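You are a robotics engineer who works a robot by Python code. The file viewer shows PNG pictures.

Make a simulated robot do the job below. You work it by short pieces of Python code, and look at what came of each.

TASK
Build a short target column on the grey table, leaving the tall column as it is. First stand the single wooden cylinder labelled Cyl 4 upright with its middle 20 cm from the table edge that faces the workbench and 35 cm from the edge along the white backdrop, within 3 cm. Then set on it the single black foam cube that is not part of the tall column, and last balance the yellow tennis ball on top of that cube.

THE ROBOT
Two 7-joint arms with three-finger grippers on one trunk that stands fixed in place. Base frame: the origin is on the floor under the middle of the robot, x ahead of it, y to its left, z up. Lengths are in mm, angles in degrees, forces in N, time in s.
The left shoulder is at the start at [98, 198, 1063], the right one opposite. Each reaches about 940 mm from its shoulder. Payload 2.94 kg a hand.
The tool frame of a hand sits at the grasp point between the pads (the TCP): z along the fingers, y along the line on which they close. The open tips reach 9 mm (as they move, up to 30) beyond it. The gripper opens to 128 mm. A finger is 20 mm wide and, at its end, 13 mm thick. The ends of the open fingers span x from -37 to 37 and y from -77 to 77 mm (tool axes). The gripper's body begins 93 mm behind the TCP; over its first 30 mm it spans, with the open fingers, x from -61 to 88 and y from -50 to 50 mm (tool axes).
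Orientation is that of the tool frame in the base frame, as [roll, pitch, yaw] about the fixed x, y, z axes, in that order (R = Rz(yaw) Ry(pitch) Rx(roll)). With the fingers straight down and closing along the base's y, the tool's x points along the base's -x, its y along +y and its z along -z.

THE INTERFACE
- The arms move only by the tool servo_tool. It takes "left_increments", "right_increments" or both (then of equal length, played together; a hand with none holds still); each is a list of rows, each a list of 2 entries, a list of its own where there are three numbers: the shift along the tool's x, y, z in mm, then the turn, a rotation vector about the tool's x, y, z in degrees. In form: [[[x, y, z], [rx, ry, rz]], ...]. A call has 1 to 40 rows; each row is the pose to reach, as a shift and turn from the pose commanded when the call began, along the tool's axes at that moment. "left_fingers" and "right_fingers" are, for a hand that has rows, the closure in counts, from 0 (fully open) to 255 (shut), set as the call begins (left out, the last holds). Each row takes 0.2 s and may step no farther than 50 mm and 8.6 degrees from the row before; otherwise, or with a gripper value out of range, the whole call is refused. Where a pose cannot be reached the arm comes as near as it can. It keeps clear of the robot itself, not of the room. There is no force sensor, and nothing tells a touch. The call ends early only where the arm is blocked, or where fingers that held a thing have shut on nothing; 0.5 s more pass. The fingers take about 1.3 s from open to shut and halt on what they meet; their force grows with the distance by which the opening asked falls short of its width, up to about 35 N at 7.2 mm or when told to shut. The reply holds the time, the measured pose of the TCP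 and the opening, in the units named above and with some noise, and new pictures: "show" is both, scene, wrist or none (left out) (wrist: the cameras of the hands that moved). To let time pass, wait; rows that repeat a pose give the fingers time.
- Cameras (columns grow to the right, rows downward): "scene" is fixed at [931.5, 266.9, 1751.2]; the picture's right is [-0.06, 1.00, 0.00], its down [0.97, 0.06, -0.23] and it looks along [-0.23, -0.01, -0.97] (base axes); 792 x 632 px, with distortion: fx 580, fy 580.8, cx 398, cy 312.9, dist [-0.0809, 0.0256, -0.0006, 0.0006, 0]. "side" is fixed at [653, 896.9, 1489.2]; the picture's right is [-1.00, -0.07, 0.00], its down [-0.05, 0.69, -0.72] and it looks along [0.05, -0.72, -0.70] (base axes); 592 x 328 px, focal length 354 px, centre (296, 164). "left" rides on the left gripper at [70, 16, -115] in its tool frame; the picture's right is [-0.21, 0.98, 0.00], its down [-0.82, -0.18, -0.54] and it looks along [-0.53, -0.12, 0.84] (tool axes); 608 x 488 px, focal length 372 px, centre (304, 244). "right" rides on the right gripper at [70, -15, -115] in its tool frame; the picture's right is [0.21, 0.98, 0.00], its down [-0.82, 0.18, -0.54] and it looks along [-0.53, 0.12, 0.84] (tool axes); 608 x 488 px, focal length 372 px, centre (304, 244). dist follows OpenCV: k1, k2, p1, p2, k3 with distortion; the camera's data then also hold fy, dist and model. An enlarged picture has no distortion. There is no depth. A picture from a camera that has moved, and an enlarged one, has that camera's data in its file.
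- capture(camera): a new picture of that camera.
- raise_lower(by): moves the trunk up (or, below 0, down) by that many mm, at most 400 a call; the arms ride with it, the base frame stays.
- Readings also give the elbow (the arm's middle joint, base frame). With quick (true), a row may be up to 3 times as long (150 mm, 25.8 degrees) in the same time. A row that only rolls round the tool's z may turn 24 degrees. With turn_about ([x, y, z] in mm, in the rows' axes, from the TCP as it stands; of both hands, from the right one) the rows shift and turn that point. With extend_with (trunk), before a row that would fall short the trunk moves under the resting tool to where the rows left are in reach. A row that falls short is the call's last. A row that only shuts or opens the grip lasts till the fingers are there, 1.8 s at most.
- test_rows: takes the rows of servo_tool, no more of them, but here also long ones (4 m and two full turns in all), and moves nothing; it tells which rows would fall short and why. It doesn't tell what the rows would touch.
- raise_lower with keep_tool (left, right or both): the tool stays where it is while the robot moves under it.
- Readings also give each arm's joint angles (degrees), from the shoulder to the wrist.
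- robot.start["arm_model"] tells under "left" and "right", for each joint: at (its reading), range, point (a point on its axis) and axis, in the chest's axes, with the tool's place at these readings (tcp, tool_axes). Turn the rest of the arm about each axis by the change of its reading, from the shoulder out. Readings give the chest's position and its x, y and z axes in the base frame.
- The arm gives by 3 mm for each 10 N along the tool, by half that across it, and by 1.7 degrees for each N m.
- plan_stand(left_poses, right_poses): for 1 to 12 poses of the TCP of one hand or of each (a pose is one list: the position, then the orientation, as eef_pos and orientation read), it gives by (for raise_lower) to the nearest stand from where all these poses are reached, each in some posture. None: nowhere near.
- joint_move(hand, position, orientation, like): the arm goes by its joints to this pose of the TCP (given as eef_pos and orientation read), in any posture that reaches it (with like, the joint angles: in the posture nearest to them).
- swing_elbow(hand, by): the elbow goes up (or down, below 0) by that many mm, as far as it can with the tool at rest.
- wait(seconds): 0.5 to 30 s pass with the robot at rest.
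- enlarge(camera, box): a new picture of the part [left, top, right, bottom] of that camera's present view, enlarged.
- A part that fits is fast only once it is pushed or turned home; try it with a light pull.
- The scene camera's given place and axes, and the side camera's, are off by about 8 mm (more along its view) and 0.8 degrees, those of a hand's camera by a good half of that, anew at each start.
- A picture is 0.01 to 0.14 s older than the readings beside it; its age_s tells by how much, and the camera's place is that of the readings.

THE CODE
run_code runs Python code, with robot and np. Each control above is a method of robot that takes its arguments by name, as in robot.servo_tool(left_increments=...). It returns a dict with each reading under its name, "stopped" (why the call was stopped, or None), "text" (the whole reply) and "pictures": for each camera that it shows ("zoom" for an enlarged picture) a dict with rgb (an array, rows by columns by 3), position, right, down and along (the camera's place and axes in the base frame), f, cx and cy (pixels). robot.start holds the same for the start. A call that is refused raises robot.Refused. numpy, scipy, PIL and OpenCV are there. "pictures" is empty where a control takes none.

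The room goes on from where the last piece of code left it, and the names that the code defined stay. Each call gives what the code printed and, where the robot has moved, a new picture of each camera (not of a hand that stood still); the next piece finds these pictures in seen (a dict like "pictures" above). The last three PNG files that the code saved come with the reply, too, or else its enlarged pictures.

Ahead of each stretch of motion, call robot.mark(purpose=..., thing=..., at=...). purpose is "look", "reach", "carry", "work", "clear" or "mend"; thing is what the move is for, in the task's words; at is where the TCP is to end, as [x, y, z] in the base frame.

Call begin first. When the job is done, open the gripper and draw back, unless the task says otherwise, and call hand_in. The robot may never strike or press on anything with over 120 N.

Request:
begin()

```text
The code runs in /workdir/runs/start0.
clock: 0.0
left_eef_pos: [485.3, 472.9, 1081.6]
left_orientation: [180.0, 0.0, 180.0]
left_grip_width: 128.2
left_joint angles: [15.0, 107.8, 48.1, 90.6, 106.3, -115.2, 18.1]
left_elbow: [188.1, 533.8, 1166.2]
right_eef_pos: [605.4, -19.9, 1091.0]
right_orientation: [-180.0, 0.0, 179.9]
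right_grip_width: 127.9
right_joint angles: [133.6, 50.4, -57.3, 83.9, -78.4, 115.2, -111.9]
right_elbow: [466.1, -288.5, 1180.6]
trunk travel left (down, up): [-278.0, 269.0]
chest position: [77.3, 0.6, 1076.7]
chest axes: [[0.813, 0.0, -0.5822], [0.0, 1.0, 0.0], [0.5822, 0.0, 0.813]]
at 0 s; pictures: scene, right, left, side
```

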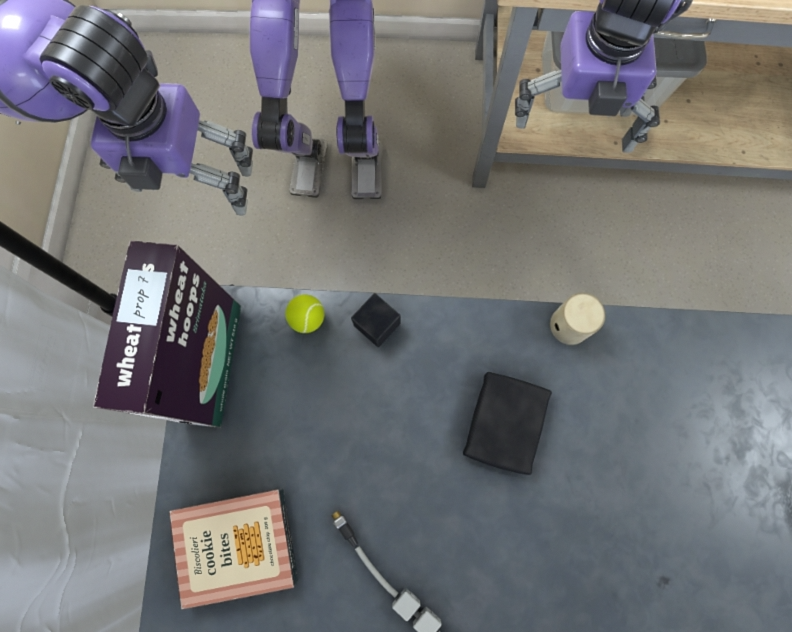

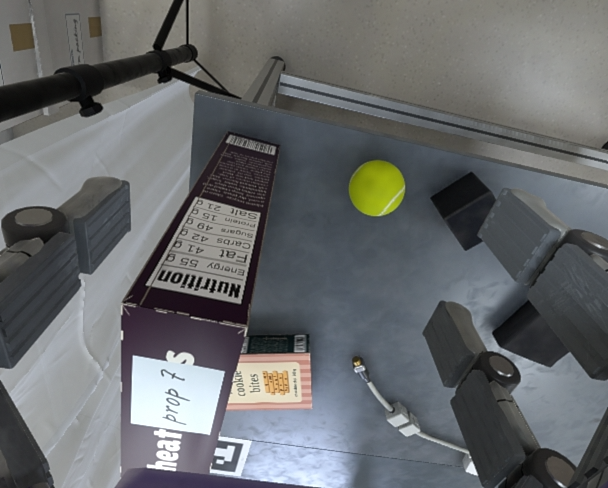

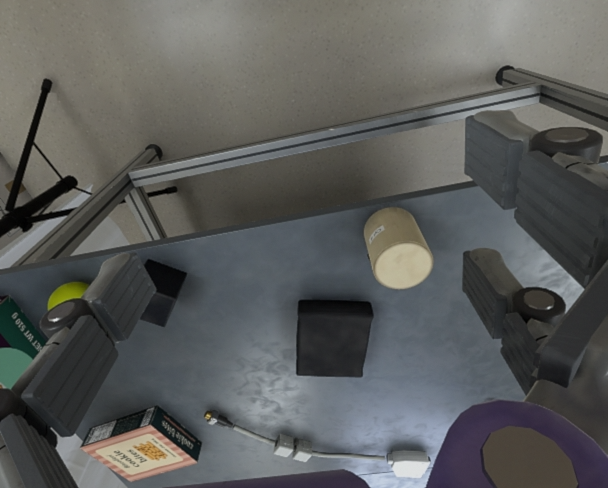

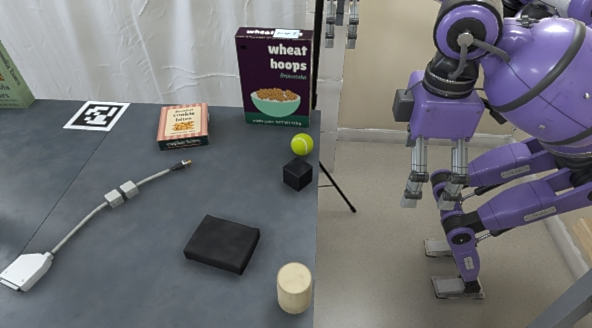

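```python
import json
print(robot.start.keys())
print(robot.start['text'])
print(robot.start['arm_model'])
for k,v in robot.start['pictures'].items():
    print(k,{a:(b if a!='rgb' else b.shape) for a,b in v.items()})
z1=robot.enlarge(camera='scene',box=[520,270,640,366])
z2=robot.enlarge(camera='scene',box=[275,270,415,366])
z3=robot.enlarge(camera='left',box=[340,195,460,300])
```

```text
dict_keys(['stopped', 'text', 'clock', 'left_eef_pos', 'left_orientation', 'left_grip_width', 'left_joint angles', 'left_elbow', 'right_eef_pos', 'right_orientation', 'right_grip_width', 'right_joint angles', 'right_elbow', 'trunk travel left (down, up)', 'chest position', 'chest axes', 'pictures', 'arm_model'])
clock: 0.0
left_eef_pos: [485.3, 472.9, 1081.6]
left_orientation: [180.0, 0.0, 180.0]
left_grip_width: 128.2
left_joint angles: [15.0, 107.8, 48.1, 90.6, 106.3, -115.2, 18.1]
left_elbow: [188.1, 533.8, 1166.2]
right_eef_pos: [605.4, -19.9, 1091.0]
right_orientation: [-180.0, 0.0, 179.9]
right_grip_width: 127.9
right_joint angles: [133.6, 50.4, -57.3, 83.9, -78.4, 115.2, -111.9]
right_elbow: [466.1, -288.5, 1180.6]
trunk travel left (down, up): [-278.0, 269.0]
chest position: [77.3, 0.6, 1076.7]
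chest axes: [[0.813, 0.0, -0.5822], [0.0, 1.0, 0.0], [0.5822, 0.0, 0.813]]
{'left': {'at': [15.03, 107.8, 48.1, 90.55, 106.31, -115.17, 18.07], 'range': [[-66.0, 170.0], [-23.0, 147.0], [-147.0, 147.0], [2.0, 144.0], [-164.0, 164.0], [-115.0, 115.0], [-172.0, 172.0]], 'point': [[20.0, 125.6, 0.0], [25.6, 198.4, 0.7], [25.3, 302.3, 34.1], [38.7, 536.5, 138.5], [87.4, 536.0, 239.3], [190.7, 471.9, 432.8], [222.7, 471.9, 388.1]], 'axis': [[0.0, -0.9553, -0.2955], [0.9658, -0.0766, 0.2477], [0.0028, -0.9522, -0.3054], [0.892, 0.1404, -0.4297], [-0.452, 0.2804, -0.8468], [-0.252, -0.9508, -0.1804], [-0.5822, 0.0001, 0.813]], 'slides': [False, False, False, False, False, False, False], 'tcp': [329.2, 471.9, 239.3], 'tool_axes': [[-0.813, -0.0002, -0.5822], [-0.0002, 1.0, -0.0002], [0.5822, -0.0001, -0.813]]}, 'right': {'at': [133.61, 50.36, -57.34, 83.88, -78.4, 115.16, -111.88], 'range': [[-66.0, 170.0], [-23.0, 147.0], [-147.0, 147.0], [2.0, 144.0], [-164.0, 164.0], [-115.0, 115.0], [-172.0, 172.0]], 'point': [[20.0, -125.6, 0.0], [35.6, -187.8, 34.8], [101.8, -226.3, 112.7], [255.0, -288.4, 309.1], [276.8, -212.0, 388.0], [282.8, -20.1, 511.8], [314.8, -20.1, 467.1]], 'axis': [[0.0, -0.9553, 0.2955], [0.6897, -0.214, -0.6918], [0.6061, -0.3522, 0.7132], [-0.7945, -0.3116, 0.5213], [0.0262, 0.84, 0.542], [-0.7541, 0.3725, -0.5409], [0.5829, 0.0, -0.8126]], 'slides': [False, False, False, False, False, False, False], 'tcp': [421.5, -20.1, 318.4], 'tool_axes': [[-0.8126, -0.0001, -0.5829], [-0.0001, 1.0, -0.0001], [0.5829, 0.0, -0.8126]]}}
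scene {'position': array([ 931.5,  266.9, 1751.2]), 'right': array([-0.0583,  0.9983,  0.    ]), 'down': array([ 0.9708,  0.0567, -0.2332]), 'along': array([-0.2328, -0.0136, -0.9724]), 'f': 580.0, 'cx': 398.0, 'cy': 312.9, 'fy': 580.8, 'dist': array([-0.0809,  0.0256, -0.0006,  0.0006,  0.    ]), 'model': 'radial', 'age_s': 0.068, 'rgb': (632, 792, 3)}
right {'position': array([ 534.9,  -34.8, 1206.1]), 'right': array([-0.2139,  0.9769, -0.0014]), 'down': array([0.8212, 0.1806, 0.5413]), 'along': array([ 0.529 ,  0.1147, -0.8408]), 'f': 371.6, 'cx': 304.0, 'cy': 244.0, 'age_s': 0.043, 'rgb': (488, 608, 3)}
left {'position': array([ 414.1,  486.6, 1195. ]), 'right': array([ 2.141e-01,  9.769e-01, -5.000e-04]), 'down': array([ 0.8214, -0.1798,  0.5412]), 'along': array([ 0.5286, -0.1162, -0.8409]), 'f': 371.6, 'cx': 304.0, 'cy': 244.0, 'age_s': 0.033, 'rgb': (488, 608, 3)}
side {'position': array([ 653. ,  896.9, 1489.2]), 'right': array([-0.9977, -0.0683,  0.    ]), 'down': array([-0.0476,  0.6949, -0.7175]), 'along': array([ 0.049 , -0.7158, -0.6965]), 'f': 354.0, 'cx': 296.0, 'cy': 164.0, 'age_s': 0.066, 'rgb': (328, 592, 3)}
at 0 s; pictures: 002_zoom.png, 003_zoom.png, 004_zoom.png
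```

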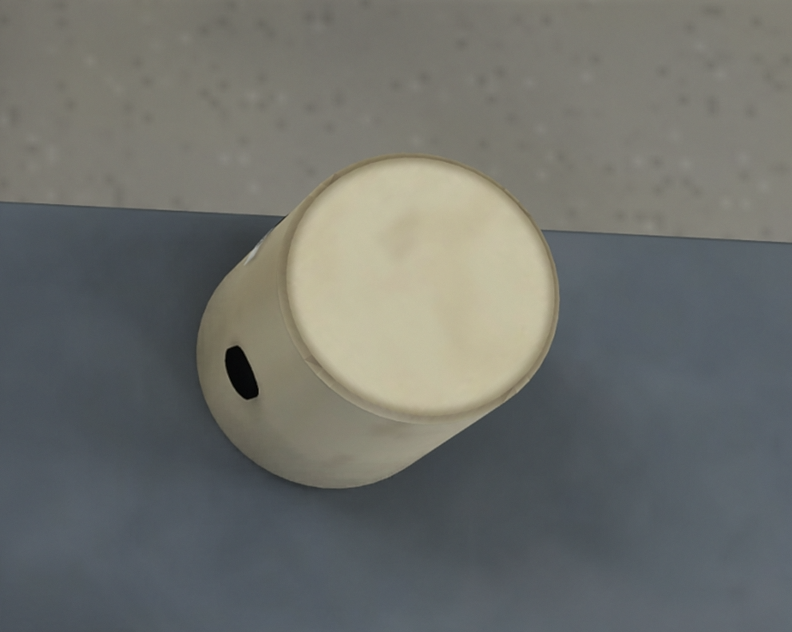

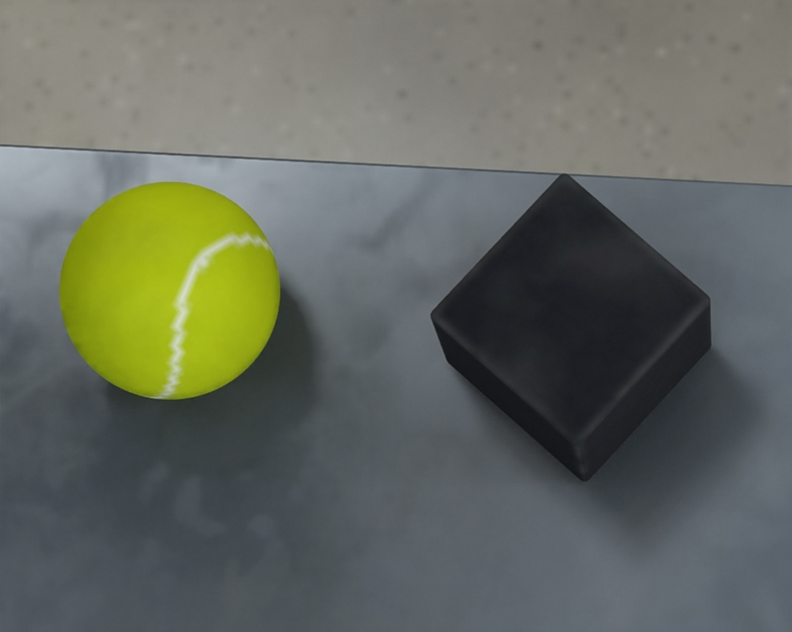

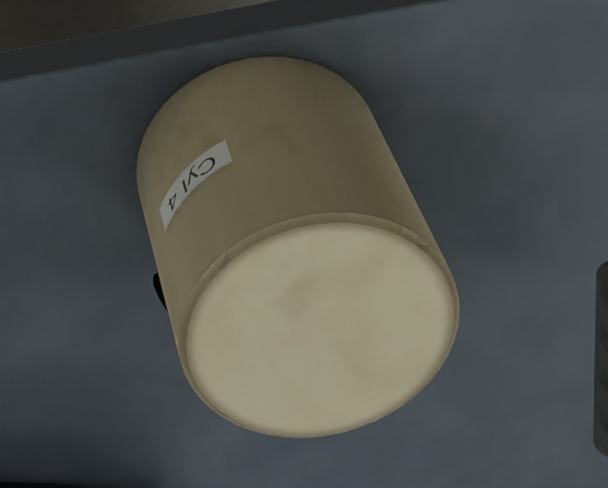

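```python
import cv2
from PIL import Image
from scipy.spatial.transform import Rotation as Rot
from scipy.optimize import least_squares
S0=robot.start['pictures']
def P(z): return z['pictures']['zoom']
print({a:(b if a!='rgb' else b.shape) for a,b in P(z1).items()})
def ray(c,u,v):
    fx=c['f']; fy=c.get('fy',fx)
    if 'dist' in c and c['dist'] is not None:
        K=np.array([[fx,0,c['cx']],[0,fy,c['cy']],[0,0,1.]])
        x,y=cv2.undistortPoints(np.array([[[u,v]]],float),K,np.array(c['dist'],float))[0,0]
    else:
        x=(u-c['cx'])/fx;y=(v-c['cy'])/fy
    d=x*np.array(c['right'])+y*np.array(c['down'])+np.array(c['along'])
    return np.array(c['position'],float),d/np.linalg.norm(d)
def atz(c,u,v,z):
    o,d=ray(c,u,v);return o+d*(z-o[2])/d[2]
def proj(c,p):
    q=np.array(p,float)-c['position']
    x=q@c['right']/(q@c['along']);y=q@c['down']/(q@c['along'])
    if 'dist' in c and c['dist'] is not None:
        k1,k2,p1,p2,k3=c['dist'];r=x*x+y*y;s=1+k1*r+k2*r*r+k3*r**3
        x,y=x*s+2*p1*x*y+p2*(r+2*x*x),y*s+p1*(r+2*y*y)+2*p2*x*y
    return np.array([c['cx']+c['f']*x,c['cy']+c.get('fy',c['f'])*y]).T
def tri(obs):
    A=np.zeros((3,3));b=np.zeros(3);rs=[ray(*o) for o in obs]
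    for o,d in rs:
        M=np.eye(3)-np.outer(d,d);A+=M;b+=M@o
    p=np.linalg.solve(A,b)
    return p.round(1),[round(float(np.linalg.norm(np.cross(p-o,d))),1) for o,d in rs]
z4=robot.enlarge(camera='side',box=[250,120,350,200])
z5=robot.enlarge(camera='side',box=[245,250,345,325])
z6=robot.enlarge(camera='right',box=[335,135,515,275])
```

```text
{'position': array([ 931.5,  266.9, 1751.2]), 'right': array([-0.0583,  0.9983,  0.    ]), 'down': array([ 0.9708,  0.0567, -0.2332]), 'along': array([-0.2328, -0.0136, -0.9724]), 'f': 3736.8, 'cx': -788.7, 'cy': 282.4, 'age_s': 0.068, 'rgb': (632, 792, 3)}
at 0 s; pictures: 005_zoom.png, 006_zoom.png, 007_zoom.png
```

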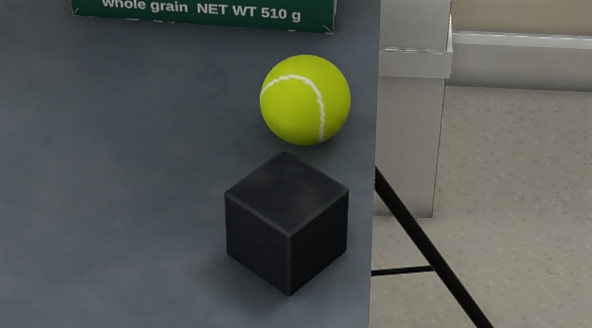

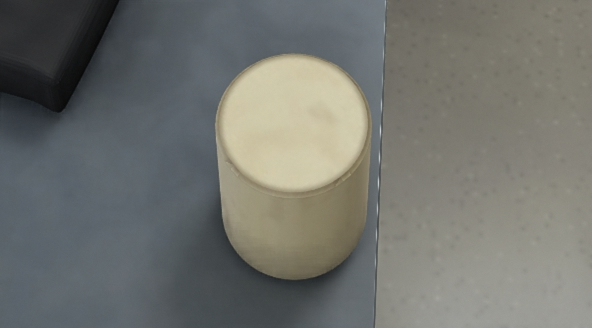

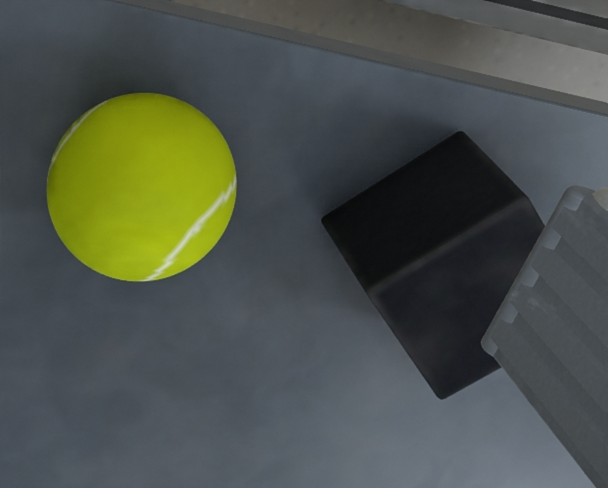

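```python
Z1,Z2,Z3,Z4,Z5,Z6=[P(z) for z in (z1,z2,z3,z4,z5,z6)]
print('ball',tri([(Z2,170,290),(Z4,305.5,100),(Z6,142,187)]))
print('ball s+r',tri([(Z2,170,290),(Z6,142,187)]), tri([(Z2,170,290),(Z4,305.5,100)]), tri([(Z4,305.5,100),(Z6,142,187)]))
print('cyl top',tri([(Z1,422,287),(Z3,322,328),(Z5,294,124)]))
print(tri([(Z1,422,287),(Z3,322,328)]),tri([(Z1,422,287),(Z5,294,124)]),tri([(Z3,322,328),(Z5,294,124)]))
# cube top corners
print('cube -x',tri([(Z2,566,174),(Z4,349,190),(Z6,528,197)]))
print('cube -y',tri([(Z2,431,315),(Z4,286,151),(Z6,369,292)]))
print('cube +x',tri([(Z2,579,443),(Z4,224,194),(Z6,441,400)]))
print('cube +y',tri([(Z2,711,299),(Z4,289,234)]))
print('cube bottom +y',tri([(Z2,711,346),(Z4,289,296)]))
print('cube bottom +x',tri([(Z2,585,481),(Z4,227,254)]))
print('cube bottom -y',tri([(Z2,447,361),(Z6,321,219)]))
print('cube bottom -x',tri([(Z4,346,249),(Z6,461,130)]))
z7=robot.enlarge(camera='scene',box=[100,260,300,420])
z8=robot.enlarge(camera='right',box=[160,40,320,168])
z9=robot.enlarge(camera='side',box=[200,80,350,163])
```

```text
ball (array([699.9,  91.8, 785.3]), [10.5, 11.1, 1.1])
ball s+r (array([706.5,  93.9, 774.7]), [2.6, 2.6]) (array([699.2,  89.8, 782.4]), [10.7, 10.7]) (array([693.4,  91.5, 791.4]), [4.7, 4.7])
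cyl top (array([689.3, 552.1, 839.4]), [9.1, 6.6, 9.9])
(array([695.8, 552.2, 837.6]), [5.6, 5.6]) (array([687.7, 555.6, 837.3]), [8.8, 8.8]) (array([683.4, 549.6, 843.3]), [6.5, 6.5])
cube -x (array([664.2, 212.1, 813.4]), [10.2, 10.6, 1.5])
cube -y (array([709.4, 175.1, 812.4]), [10.1, 11.5, 2.1])
cube +x (array([746.5, 220.7, 813.5]), [9.2, 10.4, 1.7])
cube +y (array([700.3, 255.4, 812.4]), [9.9, 9.9])
cube bottom +y (array([700.6, 255.5, 752.1]), [10.6, 10.6])
cube bottom +x (array([745.8, 218.8, 751. ]), [10.4, 10.4])
cube bottom -y (array([716.8, 178. , 744.2]), [3.1, 3.1])
cube bottom -x (array([658.4, 210.3, 759.9]), [4.5, 4.5])
at 0 s; pictures: 008_zoom.png, 009_zoom.png, 010_zoom.png
```

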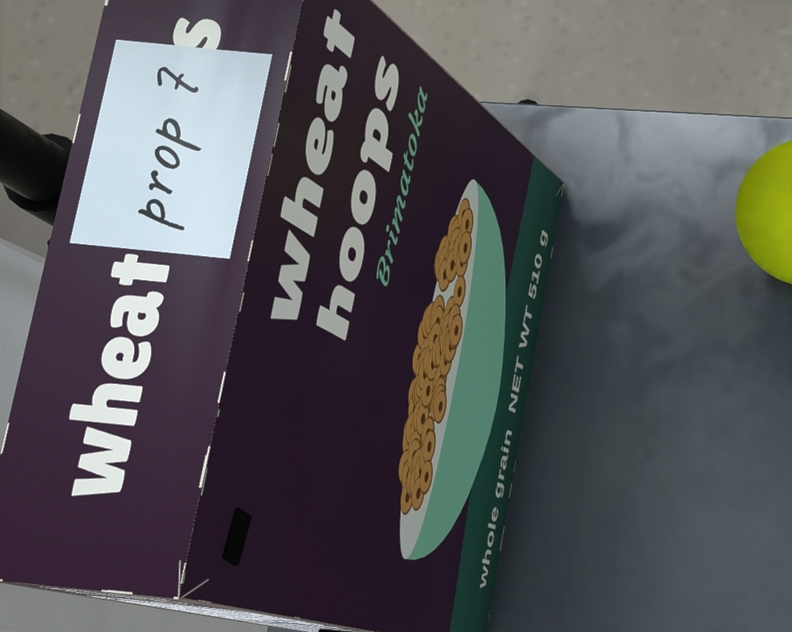

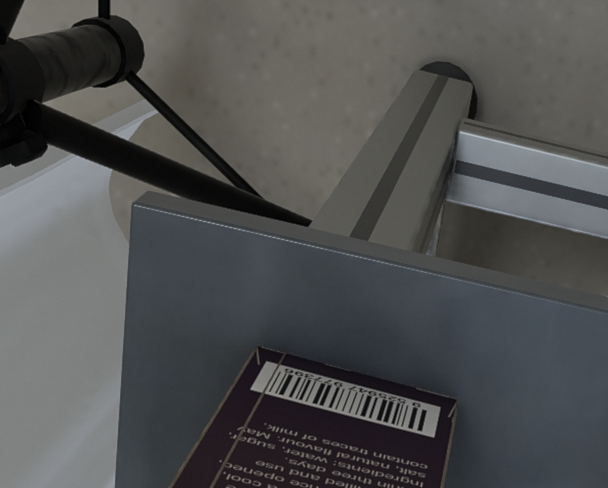

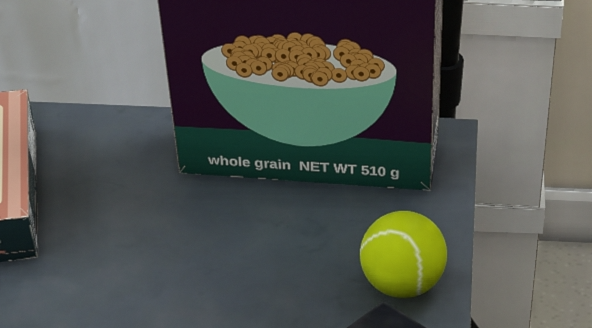

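```python
Z7,Z8,Z9=[P(z) for z in (z7,z8,z9)]
Z10=P(robot.enlarge(camera='scene',box=[130,440,370,632]))
Z11=P(robot.enlarge(camera='right',box=[200,300,435,488]))
Z12=P(robot.enlarge(camera='left',box=[70,340,255,488]))
```

```text
at 0 s; pictures: 011_zoom.png, 012_zoom.png, 013_zoom.png
```

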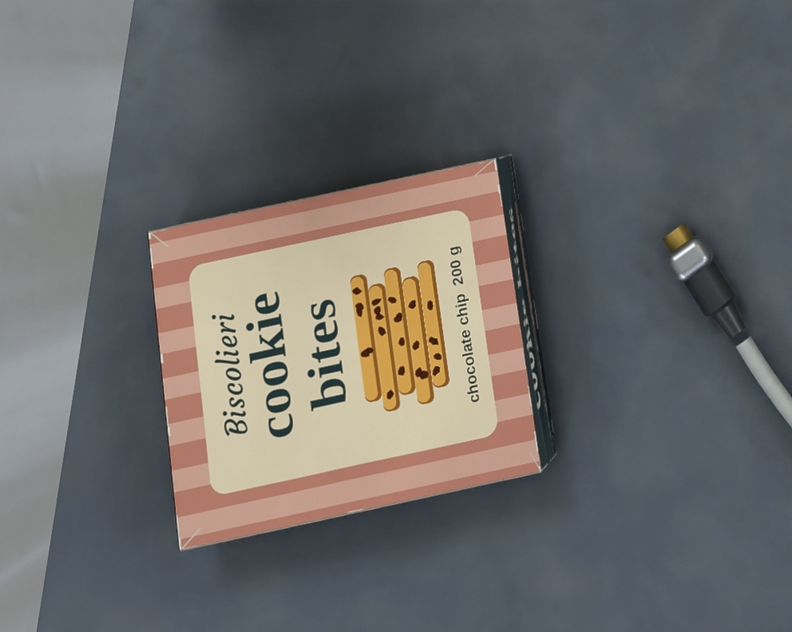

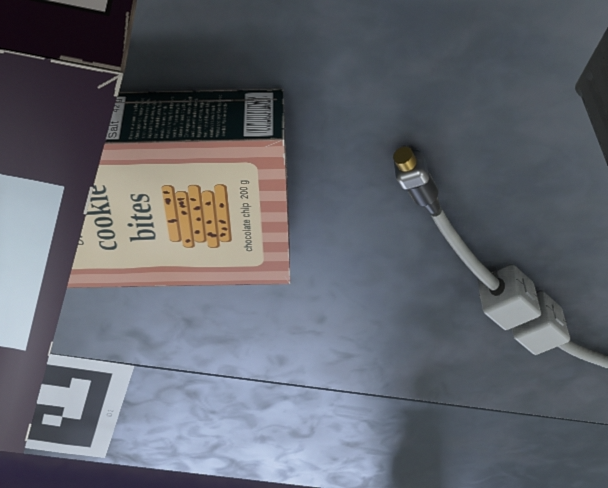

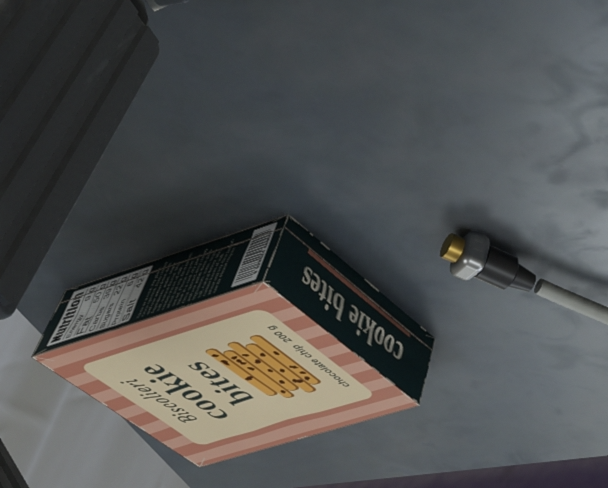

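```python
Z13=P(robot.enlarge(camera='side',box=[50,90,230,190]))
Z14=P(robot.enlarge(camera='side',box=[220,0,380,88]))
Z15=P(robot.enlarge(camera='scene',box=[60,220,335,440]))
```

```text
at 0 s; pictures: 014_zoom.png, 015_zoom.png, 016_zoom.png
```

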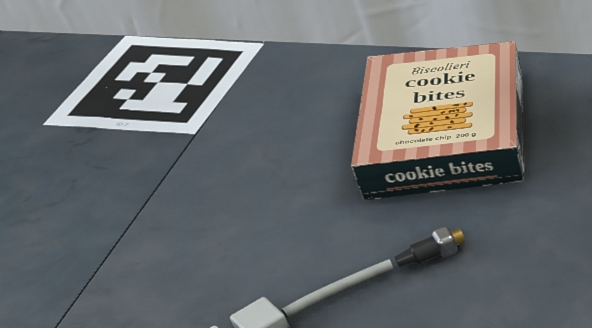

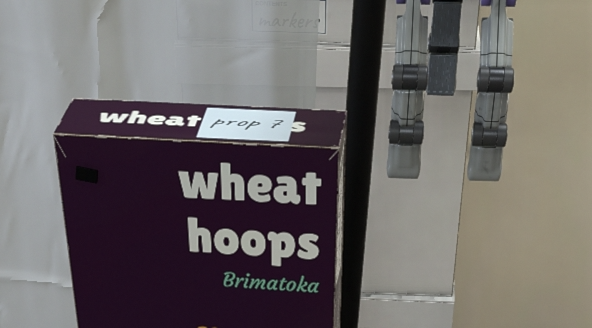

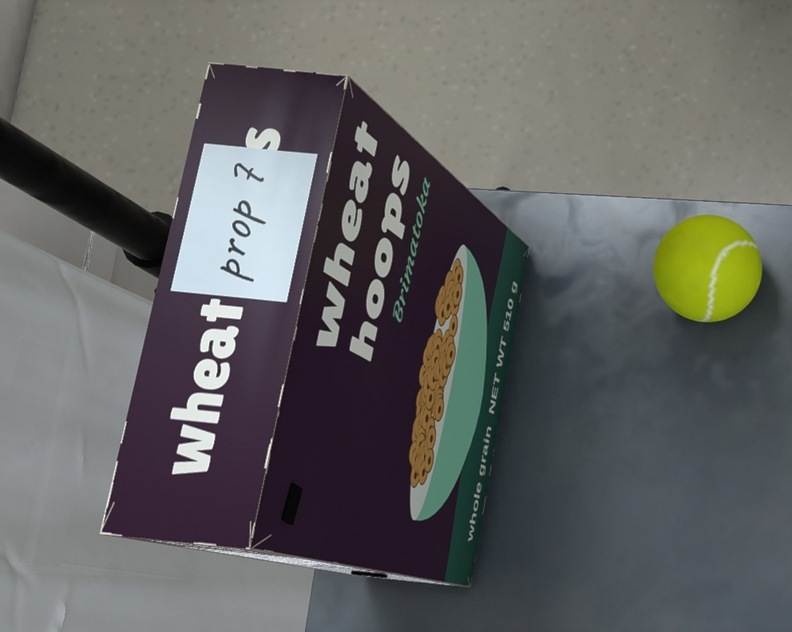

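```python
Z16=P(robot.enlarge(camera='scene',box=[490,0,700,168]))
Z17=P(robot.enlarge(camera='scene',box=[80,70,280,230]))
Z18=P(robot.enlarge(camera='side',box=[320,70,580,214]))
```

```text
at 0 s; pictures: 017_zoom.png, 018_zoom.png, 019_zoom.png
```

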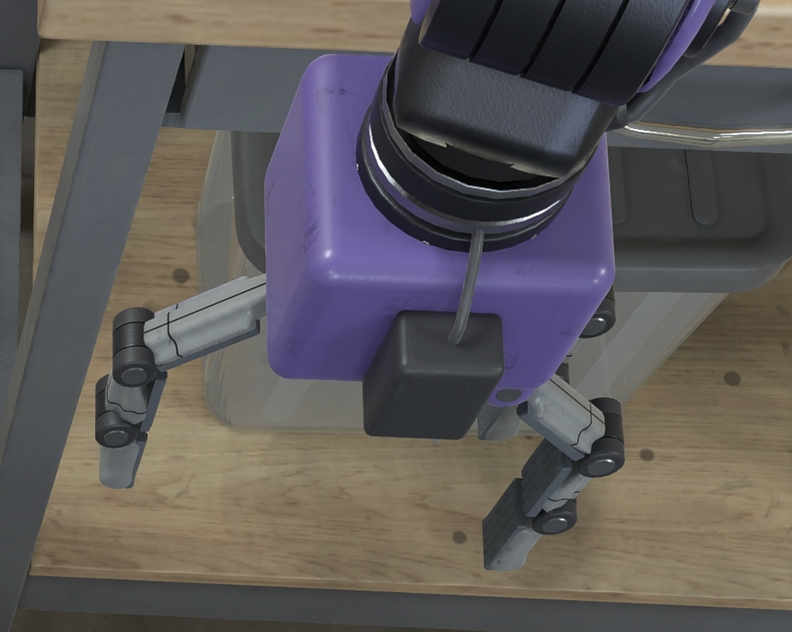

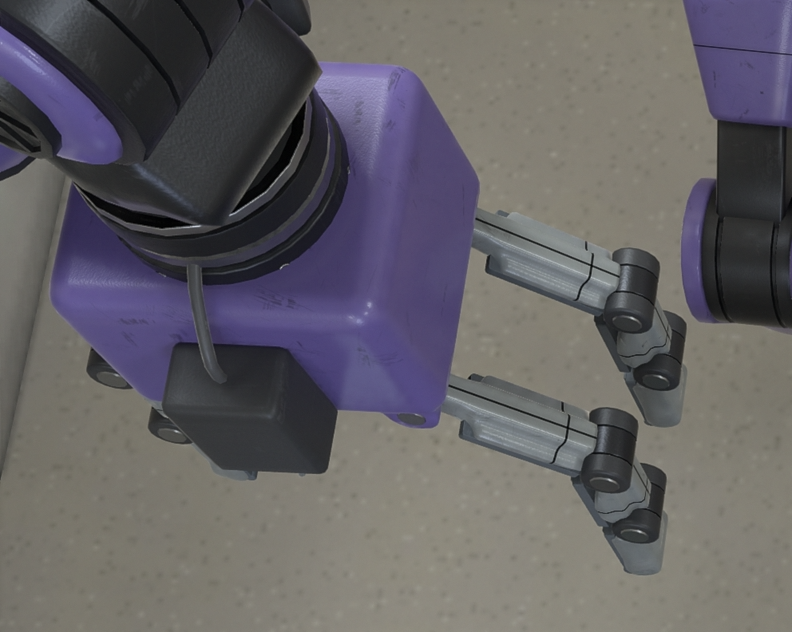

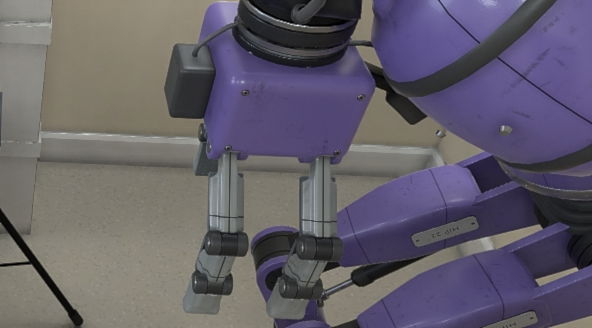

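```python
for n,zs in dict(scene=[Z1,Z2,Z7,Z10,Z15,Z16,Z17,S0['scene']],side=[Z4,Z5,Z9,Z13,Z14,Z18,S0['side']],right=[Z6,Z8,Z11,S0['right']],left=[Z3,Z12,S0['left']]).items():
    for z in zs: z['name']=n
R0=S0['right'];L0=S0['left']
pts={
'ball':[(Z2,170,290),(Z4,305.5,100),(Z6,142,187)],
'cyl':[(Z1,422,287),(Z3,322,326),(Z5,294,125)],
'c1':[(Z2,566,174),(Z4,349,190),(Z6,528,197)],
'c2':[(Z2,431,315),(Z4,286,151),(Z6,369,292)],
'c3':[(Z2,579,443),(Z4,224,194),(Z6,441,400)],
'c4':[(Z2,711,299),(Z4,289,234)],
'b4':[(Z2,711,346),(Z4,289,296)],
'b3':[(Z2,585,481),(Z4,227,254)],
'b2':[(Z2,447,361),(Z6,321,219)],
'b1':[(Z4,346,249),(Z6,461,130)],
'kA':[(Z10,149,232),(Z12,33,357),(Z13,515,42)],
'kB':[(Z10,496,158),(Z11,285,139),(Z12,264,282),(Z13,517,147)],
'kC':[(Z10,541,472),(Z11,290,283),(Z12,419,404),(Z13,352,166)],
'kD':[(Z10,180,550),(Z12,199,466),(Z13,368,56)],
'kbB':[(Z10,511,155),(Z11,282,90),(Z12,287,215),(Z13,523,180)],
'kbC':[(Z10,556,455),(Z12,434,337),(Z13,363,199)],
'gold':[(Z10,678,237),(Z11,404,159),(Z12,452,248),(Z13,457,237)],
'w1':[(Z15,348,76),(Z14,339,148),(R0,247,325)],
'w2':[(Z15,209,63),(Z14,345,111),(R0,121,303)],
'w3':[(Z15,250,549),(Z14,54,133)],
'w4':[(Z15,101,534),(Z14,74,99)],
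'l1':[(Z15,203,144),(Z14,297,110),(R0,131,357)],
'l2':[(Z15,317,154),(Z14,290,141),(Z11,64,186)],
'l3':[(Z15,287,302),(Z14,196,137),(Z11,25,350)],
'wb1':[(Z15,531,247),(Z9,431,191),(Z8,457,399)],
'wb3':[(Z15,469,587),(Z9,179,173)],
'corner':[(Z8,133,204),(Z9,477,120)],
'tag1':[(Z13,194,134),(Z11,134,366)],
'tag2':[(Z13,43,125),(Z11,106,458)],
}
known=[((605.4-27,-19.9+73,1082),[(Z17,662,424),(Z14,484,180)]),((605.4+27,-19.9+73,1082),[(Z17,642,573),(Z14,403,178)]),
((485.3+27,472.9+73,1072.6),[(Z18,201,313)]),((485.3-27,472.9+73,1072.6),[(Z18,286,318)]),
((485.3+36,472.9+70,1072.6),[(Z16,501,570)]),((485.3+9,472.9-70,1072.6),[(Z16,117,488)])]
known[0]=(known[0][0],[(Z14,484,180)]);known[1]=(known[1][0],[(Z14,403,178)])
known+= [((605.4-18,-19.9+70.5,1082),[(Z17,662,425)]),((605.4+36,-19.9+70.5,1082),[(Z17,642,574)])]
table=['b1','b2','b3','b4','kbB','kbC','wb1','wb3','corner','tag1','tag2']
names=['scene','side','right','left']
def corr(c,e):
    A=np.array([c['right'],c['down'],c['along']]).T
    B=A@Rot.from_rotvec(np.radians(e[3:])).as_matrix()
    d={k:v for k,v in c.items()}
    d['position']=c['position']+A@e[:3];d['right'],d['down'],d['along']=B.T
    return d
keys=list(pts)
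def res(x):
    E={n:x[6*i:6*i+6] for i,n in enumerate(names)};zt=x[24];X=x[25:].reshape(-1,3);r=[]
    for n in names:
        s=1 if n in('scene','side') else .55
        r+=list(E[n]/(s*np.array([5,5,8,.5,.5,.5])))
    for k,p in zip(keys,X):
        for c,u,v in pts[k]:
            cc=corr(c,E[c['name']]);d=np.linalg.norm(p-cc['position'])
            r+=list((proj(cc,p)-[u,v])*d/c['f']/0.8)
        if k in table: r.append((p[2]-zt)/1.0)
    for p,obs in known:
        for c,u,v in obs:
            cc=corr(c,E[c['name']]);d=np.linalg.norm(p-cc['position'])
            r+=list((proj(cc,p)-[u,v])*d/c['f']/2.0)
    return np.array(r)
x0=np.r_[np.zeros(24),750,np.concatenate([tri(pts[k])[0] for k in keys])]
sol=least_squares(res,x0,loss='soft_l1')
E={n:sol.x[6*i:6*i+6] for i,n in enumerate(names)};ZT=sol.x[24]
np.set_printoptions(precision=2,suppress=True)
print(E,ZT,np.std(sol.fun),np.abs(sol.fun).max())
X=dict(zip(keys,sol.x[25:].reshape(-1,3)))
for k in keys: print(k,X[k])
print(sol.fun[-16:]*2)
def C(c): return corr(c,E[c['name']])
print('near edge',[atz(C(c),u,v,ZT) for c,u,v in [(Z2,0,146),(Z2,790,185),(Z1,0,202),(Z1,790,242),(Z8,133,204),(Z8,600,310),(Z5,385,0),(Z5,375,327)]])
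print('backdrop edge',[atz(C(c),u,v,ZT) for c,u,v in [(Z10,134,0),(Z10,37,630),(Z8,116,487),(Z9,30,102),(Z13,0,31),(Z15,313,572)]])
```

```text
{'scene': array([ 0.33, -4.32,  3.02,  0.79, -0.26,  0.32]), 'side': array([-1.78,  0.42,  7.51,  0.38, -0.15, -0.02]), 'right': array([ 1.8 , -3.41, -0.11, -0.18,  0.05, -0.21]), 'left': array([ 2.85, -4.29, -6.41, -0.11,  0.02, -0.08])} 763.3086471435325 0.44151954047311687 1.5719752329823338
ball [693.84  90.3  796.  ]
cyl [683.06 550.07 846.74]
c1 [658.85 208.68 821.86]
c2 [703.5  172.34 821.07]
c3 [740.11 217.39 821.5 ]
c4 [695.2  253.41 823.89]
b4 [695.12 252.96 763.79]
b3 [739.67 216.9  763.45]
b2 [704.21 172.08 763.48]
b1 [658.83 207.79 764.09]
kA [1028.85  -94.18  803.91]
kB [983.7   75.62 804.93]
kC [1126.97  112.34  804.48]
kD [1171.2   -57.49  804.37]
kbB [984.72  74.53 763.41]
kbC [1127.69  111.84  763.  ]
gold [1019.68  166.59  774.24]
w1 [ 678.11  -32.44 1063.05]
w2 [ 675.7   -96.42 1063.74]
w3 [ 891.25  -41.72 1064.18]
w4 [ 888.38 -106.49 1062.95]
l1 [ 713.78  -91.97 1065.28]
l2 [ 715.67  -40.11 1064.23]
l3 [ 784.65  -43.07 1063.8 ]
wb1 [677.98 -30.6  762.97]
wb3 [891.46 -41.14 763.02]
corner [ 641.54 -135.56  762.92]
tag1 [1329.67   27.47  763.1 ]
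tag2 [1487.51   24.18  763.31]
[ 0.22  1.01  0.4   0.67  0.62  0.3   0.17 -0.06 -0.03 -0.25  0.34 -0.49
  0.08 -0.02  0.29 -0.26]
near edge [array([642.16,  26.07, 763.31]), array([641.91, 275.33, 763.31]), array([642.49, 461.88, 763.31]), array([642.56, 676.48, 763.31]), array([ 641.45, -135.62,  763.31]), array([641.24,   6.11, 763.31]), array([643.31, 429.72, 763.31]), array([642.53, 602.15, 763.31])]
backdrop edge [array([ 916.03, -136.28,  763.31]), array([1221.68, -137.03,  763.31]), array([ 731.48, -135.67,  763.31]), array([1043.62, -134.86,  763.31]), array([1627.46, -135.4 ,  763.31]), array([ 887.51, -136.84,  763.31])]
at 0 s; pictures: none, as the robot has not moved
```

```python
def circ(ps):
    ps=np.array(ps)[:,:2]
    s=least_squares(lambda q:np.linalg.norm(ps-q[:2],axis=1)-q[2],np.r_[ps.mean(0),30]);return s.x,np.abs(s.fun).max()
print('top',circ([atz(C(Z1),u,v,846) for u,v in [(410,154),(559,298),(430,421),(286,280),(520,196),(320,188),(530,378)]]))
print('bottom',circ([atz(C(Z1),u,v,ZT+1) for u,v in [(197,355),(215,420),(260,467),(335,489),(385,479)]]))
print('bottom L',circ([atz(C(Z3),u,v,ZT+1) for u,v in [(137,168),(165,103),(215,68),(270,56),(330,70),(360,96)]]))
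print('top L',circ([atz(C(Z3),u,v,846) for u,v in [(459,305),(300,437),(190,380),(400,400),(235,424),(340,213)]]))
print('ball d',220/Z2['f']*((X['ball']-C(Z2)['position'])@C(Z2)['along']))
print('wallet',[atz(C(S0['scene']),u,v,ZT+30) for u,v in [(487,372),(551,391),(531,474),(464,454)]])
print('bench leg',atz(C(S0['scene']),480,187,0))
D=[180,0,180]
for poses in ([[683,550,820]+D,[842,214,820]+D],[[842,214,880]+D],[[842,214,940]+D],[[842,214,1000]+D],
  [[683,550,820]+D,[683,550,900]+D,[842,214,820]+D,[699,213,795,180,0,141],[842,214,880,180,0,141],[694,90,796,180,0,150],[842,214,1000,180,0,160]]):
    print(robot.plan_stand(left_poses=poses)['text'])
print(robot.plan_stand(right_poses=[[694,90,796]+D,[842,214,1000]+D])['text'])
```

```text
top (array([682.29, 550.52,  34.25]), np.float64(0.5544217304677872))
bottom (array([683.43, 549.45,  34.58]), np.float64(0.042065878085999486))
bottom L (array([684.16, 549.36,  34.7 ]), np.float64(0.06976371172009976))
top L (array([684.32, 548.77,  34.73]), np.float64(0.9638963311246869))
ball d 66.27921544059886
wallet [array([777.33, 401.37, 793.31]), array([803.68, 508.02, 793.31]), array([938.53, 475.4 , 793.31]), array([912.25, 367.02, 793.31])]
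bench leg [ 40.13 480.54   0.  ]
by: None
by: None
by: None
by: None
by: None
by: None
at 0 s; pictures: scene, side
```

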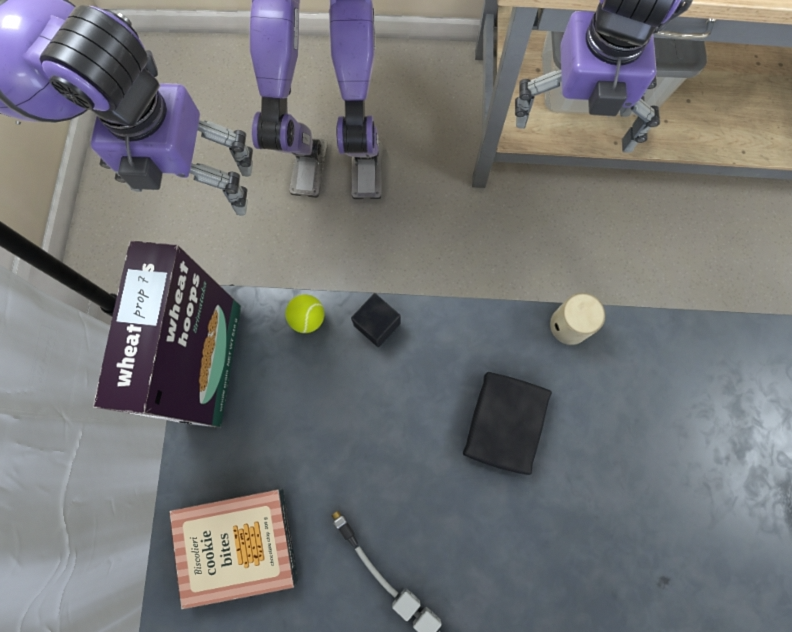

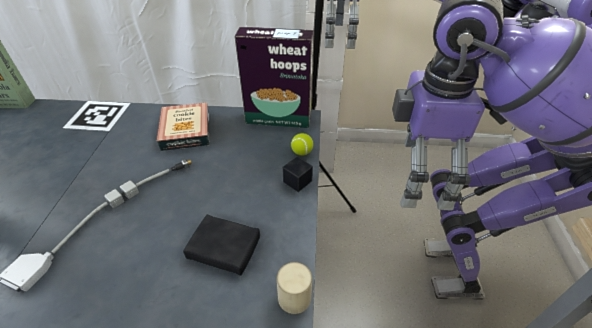

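```python
RD=np.diag([-1.,1,-1])
def Rz(a): return Rot.from_euler('z',a,degrees=True).as_matrix()
def Ry(a): return Rot.from_euler('y',a,degrees=True).as_matrix()
def Rx(a): return Rot.from_euler('x',a,degrees=True).as_matrix()
def RT(tilt,head=0,roll=0): return Rz(head)@Ry(-tilt)@RD@Rz(roll)
def eul(R): return [float(a) for a in Rot.from_matrix(R).as_euler('xyz',degrees=True)]
def pose(p,R): return [float(a) for a in p]+eul(R)
for p in ([683,550,815],[699,213,795],[694,90,796],[842,214,815],[842,214,880],[842,214,940],[842,214,990]):
    print(p,[(t,robot.plan_stand(left_poses=[pose(p,RT(t))])['by']) for t in (0,10,15,20,25,30,40,50)])
for p in ([699,213,795],[694,90,796],[842,214,880],[842,214,940],[842,214,990]):
    print('R',p,[(t,robot.plan_stand(right_poses=[pose(p,RT(t,35))])['by']) for t in (0,10,20,30,40,50,60,70)])
```

```text
[683, 550, 815] [(0, -200.0), (10, -100.0), (15, -100.0), (20, -100.0), (25, -100.0), (30, -100.0), (40, 0.0), (50, 0.0)]
[699, 213, 795] [(0, -200.0), (10, 0.0), (15, 0.0), (20, 0.0), (25, 0.0), (30, 0.0), (40, 0.0), (50, 0.0)]
[694, 90, 796] [(0, 0.0), (10, 0.0), (15, 0.0), (20, 0.0), (25, 0.0), (30, 0.0), (40, 0.0), (50, 0.0)]
[842, 214, 815] [(0, None), (10, None), (15, None), (20, 0.0), (25, 0.0), (30, 0.0), (40, -100.0), (50, -100.0)]
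[842, 214, 880] [(0, None), (10, None), (15, None), (20, None), (25, 100.0), (30, 0.0), (40, -200.0), (50, 0.0)]
[842, 214, 940] [(0, None), (10, None), (15, None), (20, None), (25, 100.0), (30, 100.0), (40, 0.0), (50, 0.0)]
[842, 214, 990] [(0, None), (10, None), (15, None), (20, None), (25, None), (30, 100.0), (40, 100.0), (50, 0.0)]
R [699, 213, 795] [(0, None), (10, -200.0), (20, -200.0), (30, -100.0), (40, 0.0), (50, 0.0), (60, 0.0), (70, 0.0)]
R [694, 90, 796] [(0, -200.0), (10, -200.0), (20, 0.0), (30, 0.0), (40, 0.0), (50, 0.0), (60, 0.0), (70, 0.0)]
R [842, 214, 880] [(0, None), (10, None), (20, None), (30, None), (40, -100.0), (50, -200.0), (60, -200.0), (70, -200.0)]
R [842, 214, 940] [(0, None), (10, None), (20, None), (30, None), (40, -100.0), (50, -100.0), (60, -100.0), (70, -200.0)]
R [842, 214, 990] [(0, None), (10, None), (20, None), (30, None), (40, None), (50, 0.0), (60, -100.0), (70, -100.0)]
at 0 s; pictures: scene, side
```

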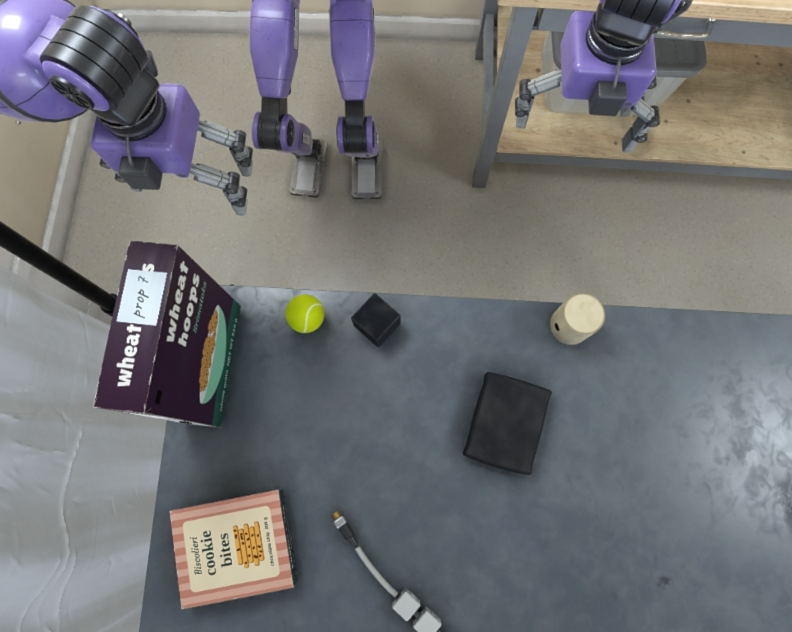

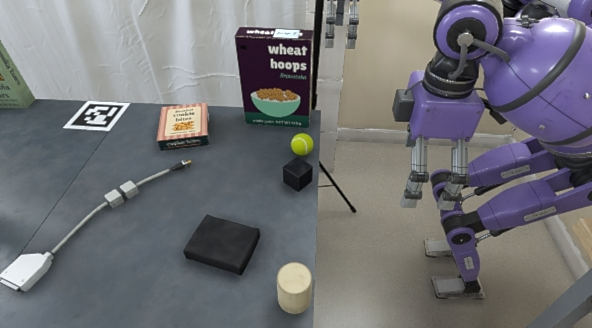

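```python
ZL1=P(robot.enlarge(camera='left',box=[420,90,608,241]))
ZL2=P(robot.enlarge(camera='left',box=[420,220,608,371]))
ZL3=P(robot.enlarge(camera='left',box=[20,225,208,376]))
def Rm(o): return Rot.from_euler('xyz',o,degrees=True).as_matrix()
cur_p=np.array(robot.start['left_eef_pos'],float);cur_R=Rm(robot.start['left_orientation'])
def rows_of(poses,p0=None,R0_=None):
    p0=cur_p if p0 is None else p0;R0_=cur_R if R0_ is None else R0_
    return [[[float(a) for a in R0_.T@(np.array(p)-p0)],[float(a) for a in Rot.from_matrix(R0_.T@R).as_rotvec(degrees=True)]] for p,R in poses]
seq=[([610,520,905],RT(42,22)),([679,548,816],RT(42,22)),([690,530,890],RT(42,20)),([838,214,880],RT(42,-5)),([838,214,816],RT(42,-5)),([770,220,910],RT(42,-5)),
([660,245,890],RT(35,-39)),([690,221,812],RT(35,-39)),([700,221,920],RT(35,-35)),([830,218,920],RT(35,-15)),([830,218,895],RT(35,-15)),([770,230,980],RT(35,-15)),([660,120,890],RT(28,-40)),([689,94,808],RT(28,-40)),([730,160,960],RT(35,-30)),([835,216,970],RT(38,-15)),([835,216,950],RT(38,-15)),([740,240,1060],RT(38,-15))]
t=robot.test_rows(left_increments=rows_of(seq));print(t['text'],t.keys())
```

```text
left hand would fall short: row 4, 5, 6, 8, 10, 11, 12, 14, 15, 16, 17, 18 (row 4: the arm would meet the robot's body; short by 137.0 mm and 10.0 degrees; another posture of the arm reaches the last pose; with extend_with the robot looks for a place from which the rows are in reach) dict_keys(['stopped', 'text', 'left hand would fall short', 'pictures'])
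at 0 s; pictures: scene, side, 124_zoom.png, 125_zoom.png, 126_zoom.png
```

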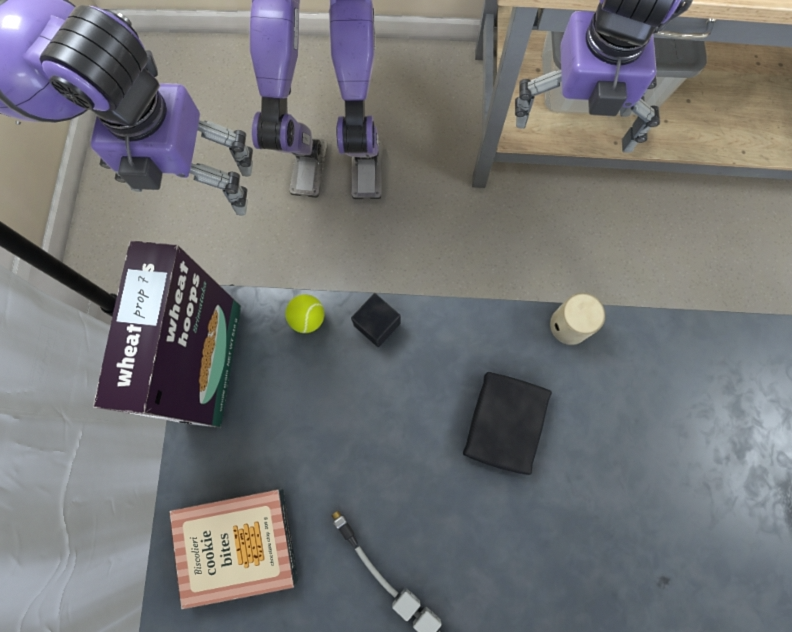

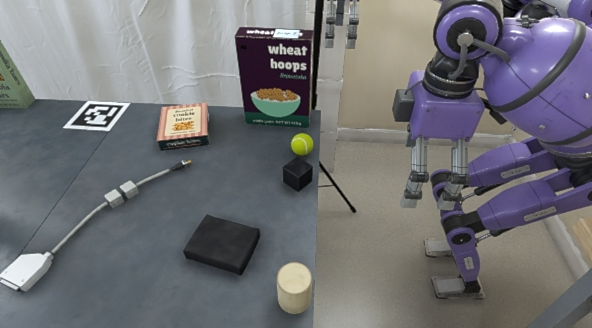

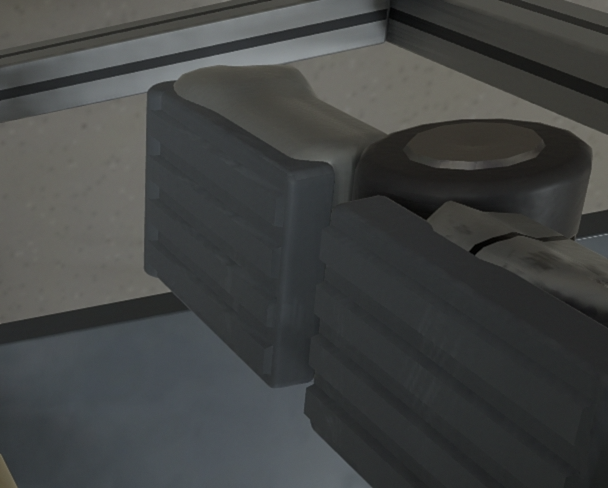

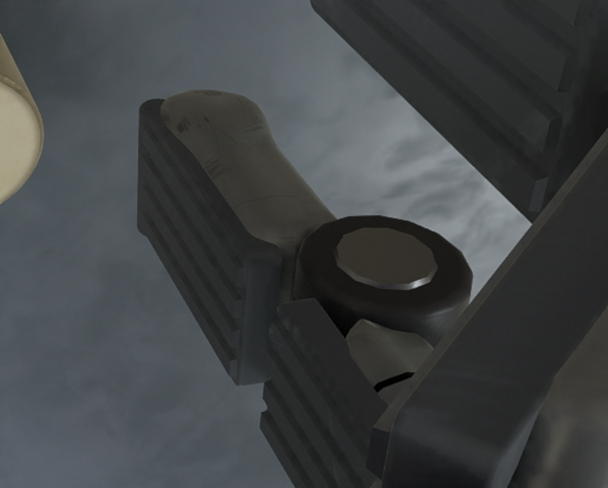

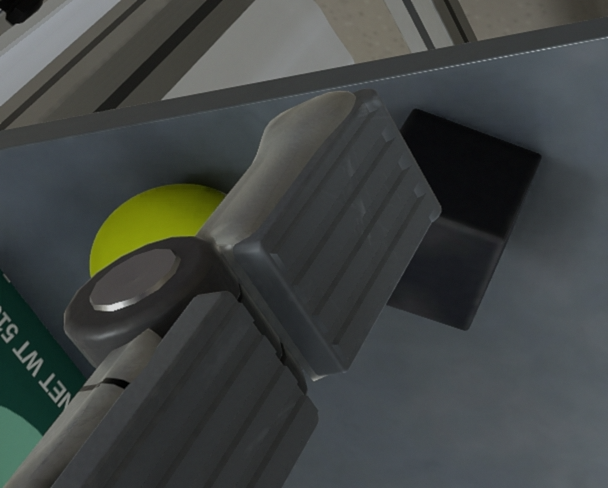

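```python
def intool(c,u,v,y):
    o,d=ray(C(c),u,v);o=cur_R.T@(o-cur_p);d=cur_R.T@d;return o+d*(y-o[1])/d[1]
print([intool(ZL1,u,v,64) for u,v in [(147,88),(145,272),(272,387),(290,170)]])
print([intool(ZL2,u,v,64) for u,v in [(139,105),(137,230),(236,385),(246,255)]])
print([intool(ZL3,u,v,-64) for u,v in [(373,91),(442,212),(346,372),(258,240)]])
AM=robot.start['arm_model']
chest_p=np.array(robot.start['chest position']);chest_A=np.array(robot.start['chest axes']).T
def fk(h,q):
    m=AM[h];R=np.eye(3);t=np.zeros(3);ps=[]
    for i in range(7):
        p=np.array(m['point'][i]);a=np.array(m['axis'][i]);a=a/np.linalg.norm(a)
        ps.append(chest_p+chest_A@(R@p+t))
        Ri=Rot.from_rotvec(a*np.radians(q[i]-m['at'][i])).as_matrix()
        t=t+R@(p-Ri@p);R=R@Ri
    return chest_p+chest_A@(R@np.array(m['tcp'])+t),chest_A@R@np.array(m['tool_axes']).T,np.array(ps)
for h in AM: print(fk(h,AM[h]['at']))
def T(seq,rseq=None):
    kw=dict(left_increments=rows_of(seq))
    if rseq: kw['right_increments']=rows_of(rseq,rp,rR)
    return robot.test_rows(**kw)['text']
rp=np.array(robot.start['right_eef_pos'],float);rR=Rm(robot.start['right_orientation'])
print(T(seq[:3]+[([770,370,880],RT(42,5))]))
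print(T(seq,[([430,-330,1080],RT(0,0))]*len(seq)))
```

```text
Traceback (most recent call last):
  File "code11", line 4, in <module>
    print([intool(ZL1,u,v,64) for u,v in [(147,88),(145,272),(272,387),(290,170)]])
           ~~~~~~^^^^^^^^^^^^
  File "code11", line 3, in intool
    o,d=ray(C(c),u,v);o=cur_R.T@(o-cur_p);d=cur_R.T@d;return o+d*(y-o[1])/d[1]
            ~^^^
  File "code7", line 73, in C
    def C(c): return corr(c,E[c['name']])
                              ~^^^^^^^^
KeyError: 'name'
at 0 s; pictures: none, as the robot has not moved
```

```python
for z in (ZL1,ZL2,ZL3): z['name']='left'
def zoom(cam,box):
    z=P(robot.enlarge(camera=cam,box=[int(round(b)) for b in box]));z['name']=cam;return z
print([intool(ZL1,u,v,64) for u,v in [(147,88),(145,272),(272,387),(290,170)]])
print([intool(ZL2,u,v,64) for u,v in [(139,105),(137,230),(236,385),(246,255)]])
print([intool(ZL3,u,v,-64) for u,v in [(373,91),(442,212),(346,372),(258,240)]])
AM=robot.start['arm_model']
chest_p=np.array(robot.start['chest position']);chest_A=np.array(robot.start['chest axes']).T
def fk(h,q):
    m=AM[h];R=np.eye(3);t=np.zeros(3);ps=[]
    for i in range(7):
        p=np.array(m['point'][i]);a=np.array(m['axis'][i]);a=a/np.linalg.norm(a)
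        ps.append(chest_p+chest_A@(R@p+t))
        Ri=Rot.from_rotvec(a*np.radians(q[i]-m['at'][i])).as_matrix()
        t=t+R@(p-Ri@p);R=R@Ri
    return chest_p+chest_A@(R@np.array(m['tcp'])+t),chest_A@R@np.array(m['tool_axes']).T,np.array(ps)
for h in AM: print(fk(h,AM[h]['at']))
def T(seq,rseq=None):
    kw=dict(left_increments=rows_of(seq))
    if rseq: kw['right_increments']=rows_of(rseq,rp,rR)
    return robot.test_rows(**kw)['text']
rp=np.array(robot.start['right_eef_pos'],float);rR=Rm(robot.start['right_orientation'])
print(T(seq[:3]+[([770,370,880],RT(42,5))]))
print(T(seq,[([430,-330,1080],RT(0,0))]*len(seq)))
```

```text
[array([34.76, 64.  , 11.42]), array([14.16, 64.  , 11.06]), array([ 16.07,  64.  , -20.36]), array([ 36.26,  64.  , -20.34])]
[array([-21.46,  64.  ,  11.56]), array([-42.77,  64.  ,  11.5 ]), array([-39.06,  64.  , -20.1 ]), array([-19.18,  64.  , -19.94])]
[array([ 11.51, -64.  ,   3.62]), array([ -8.08, -64.  ,   3.82]), array([ -6.25, -64.  , -25.15]), array([ 12.92, -64.  , -24.95])]
(array([ 484.26,  472.5 , 1079.59]), array([[-1., -0., -0.],
       [-0.,  1., -0.],
       [-0., -0., -1.]]), array([[  93.56,  126.2 , 1065.06],
       [  98.52,  199.  , 1062.36],
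       [ 117.72,  302.9 , 1089.69],
       [ 189.4 ,  537.1 , 1166.77],
       [ 287.68,  536.6 , 1220.37],
       [ 484.32,  472.5 , 1317.54],
       [ 484.31,  472.5 , 1262.57]]))
(array([ 605.35,  -19.5 , 1090.16]), array([[-1., -0.,  0.],
       [-0.,  1.,  0.],
       [-0., -0., -1.]]), array([[  93.56, -125.  , 1065.06],
       [ 126.5 , -187.2 , 1084.27],
       [ 225.68, -225.7 , 1109.06],
       [ 464.57, -287.8 , 1179.54],
       [ 528.23, -211.4 , 1230.99],
       [ 605.19,  -19.5 , 1328.15],
       [ 605.18,  -19.5 , 1273.18]]))
every row is in reach
left hand would fall short: row 4, 5, 6, 7, 9, 10, 11, 12, 13, 14, 15, 16, 17, 18 (row 4: the arm would meet the robot's body; short by 212.0 mm and 16.0 degrees; another posture of the arm reaches the last pose; with extend_with the robot looks for a place from which the rows are in reach)
at 0 s; pictures: scene, side
```

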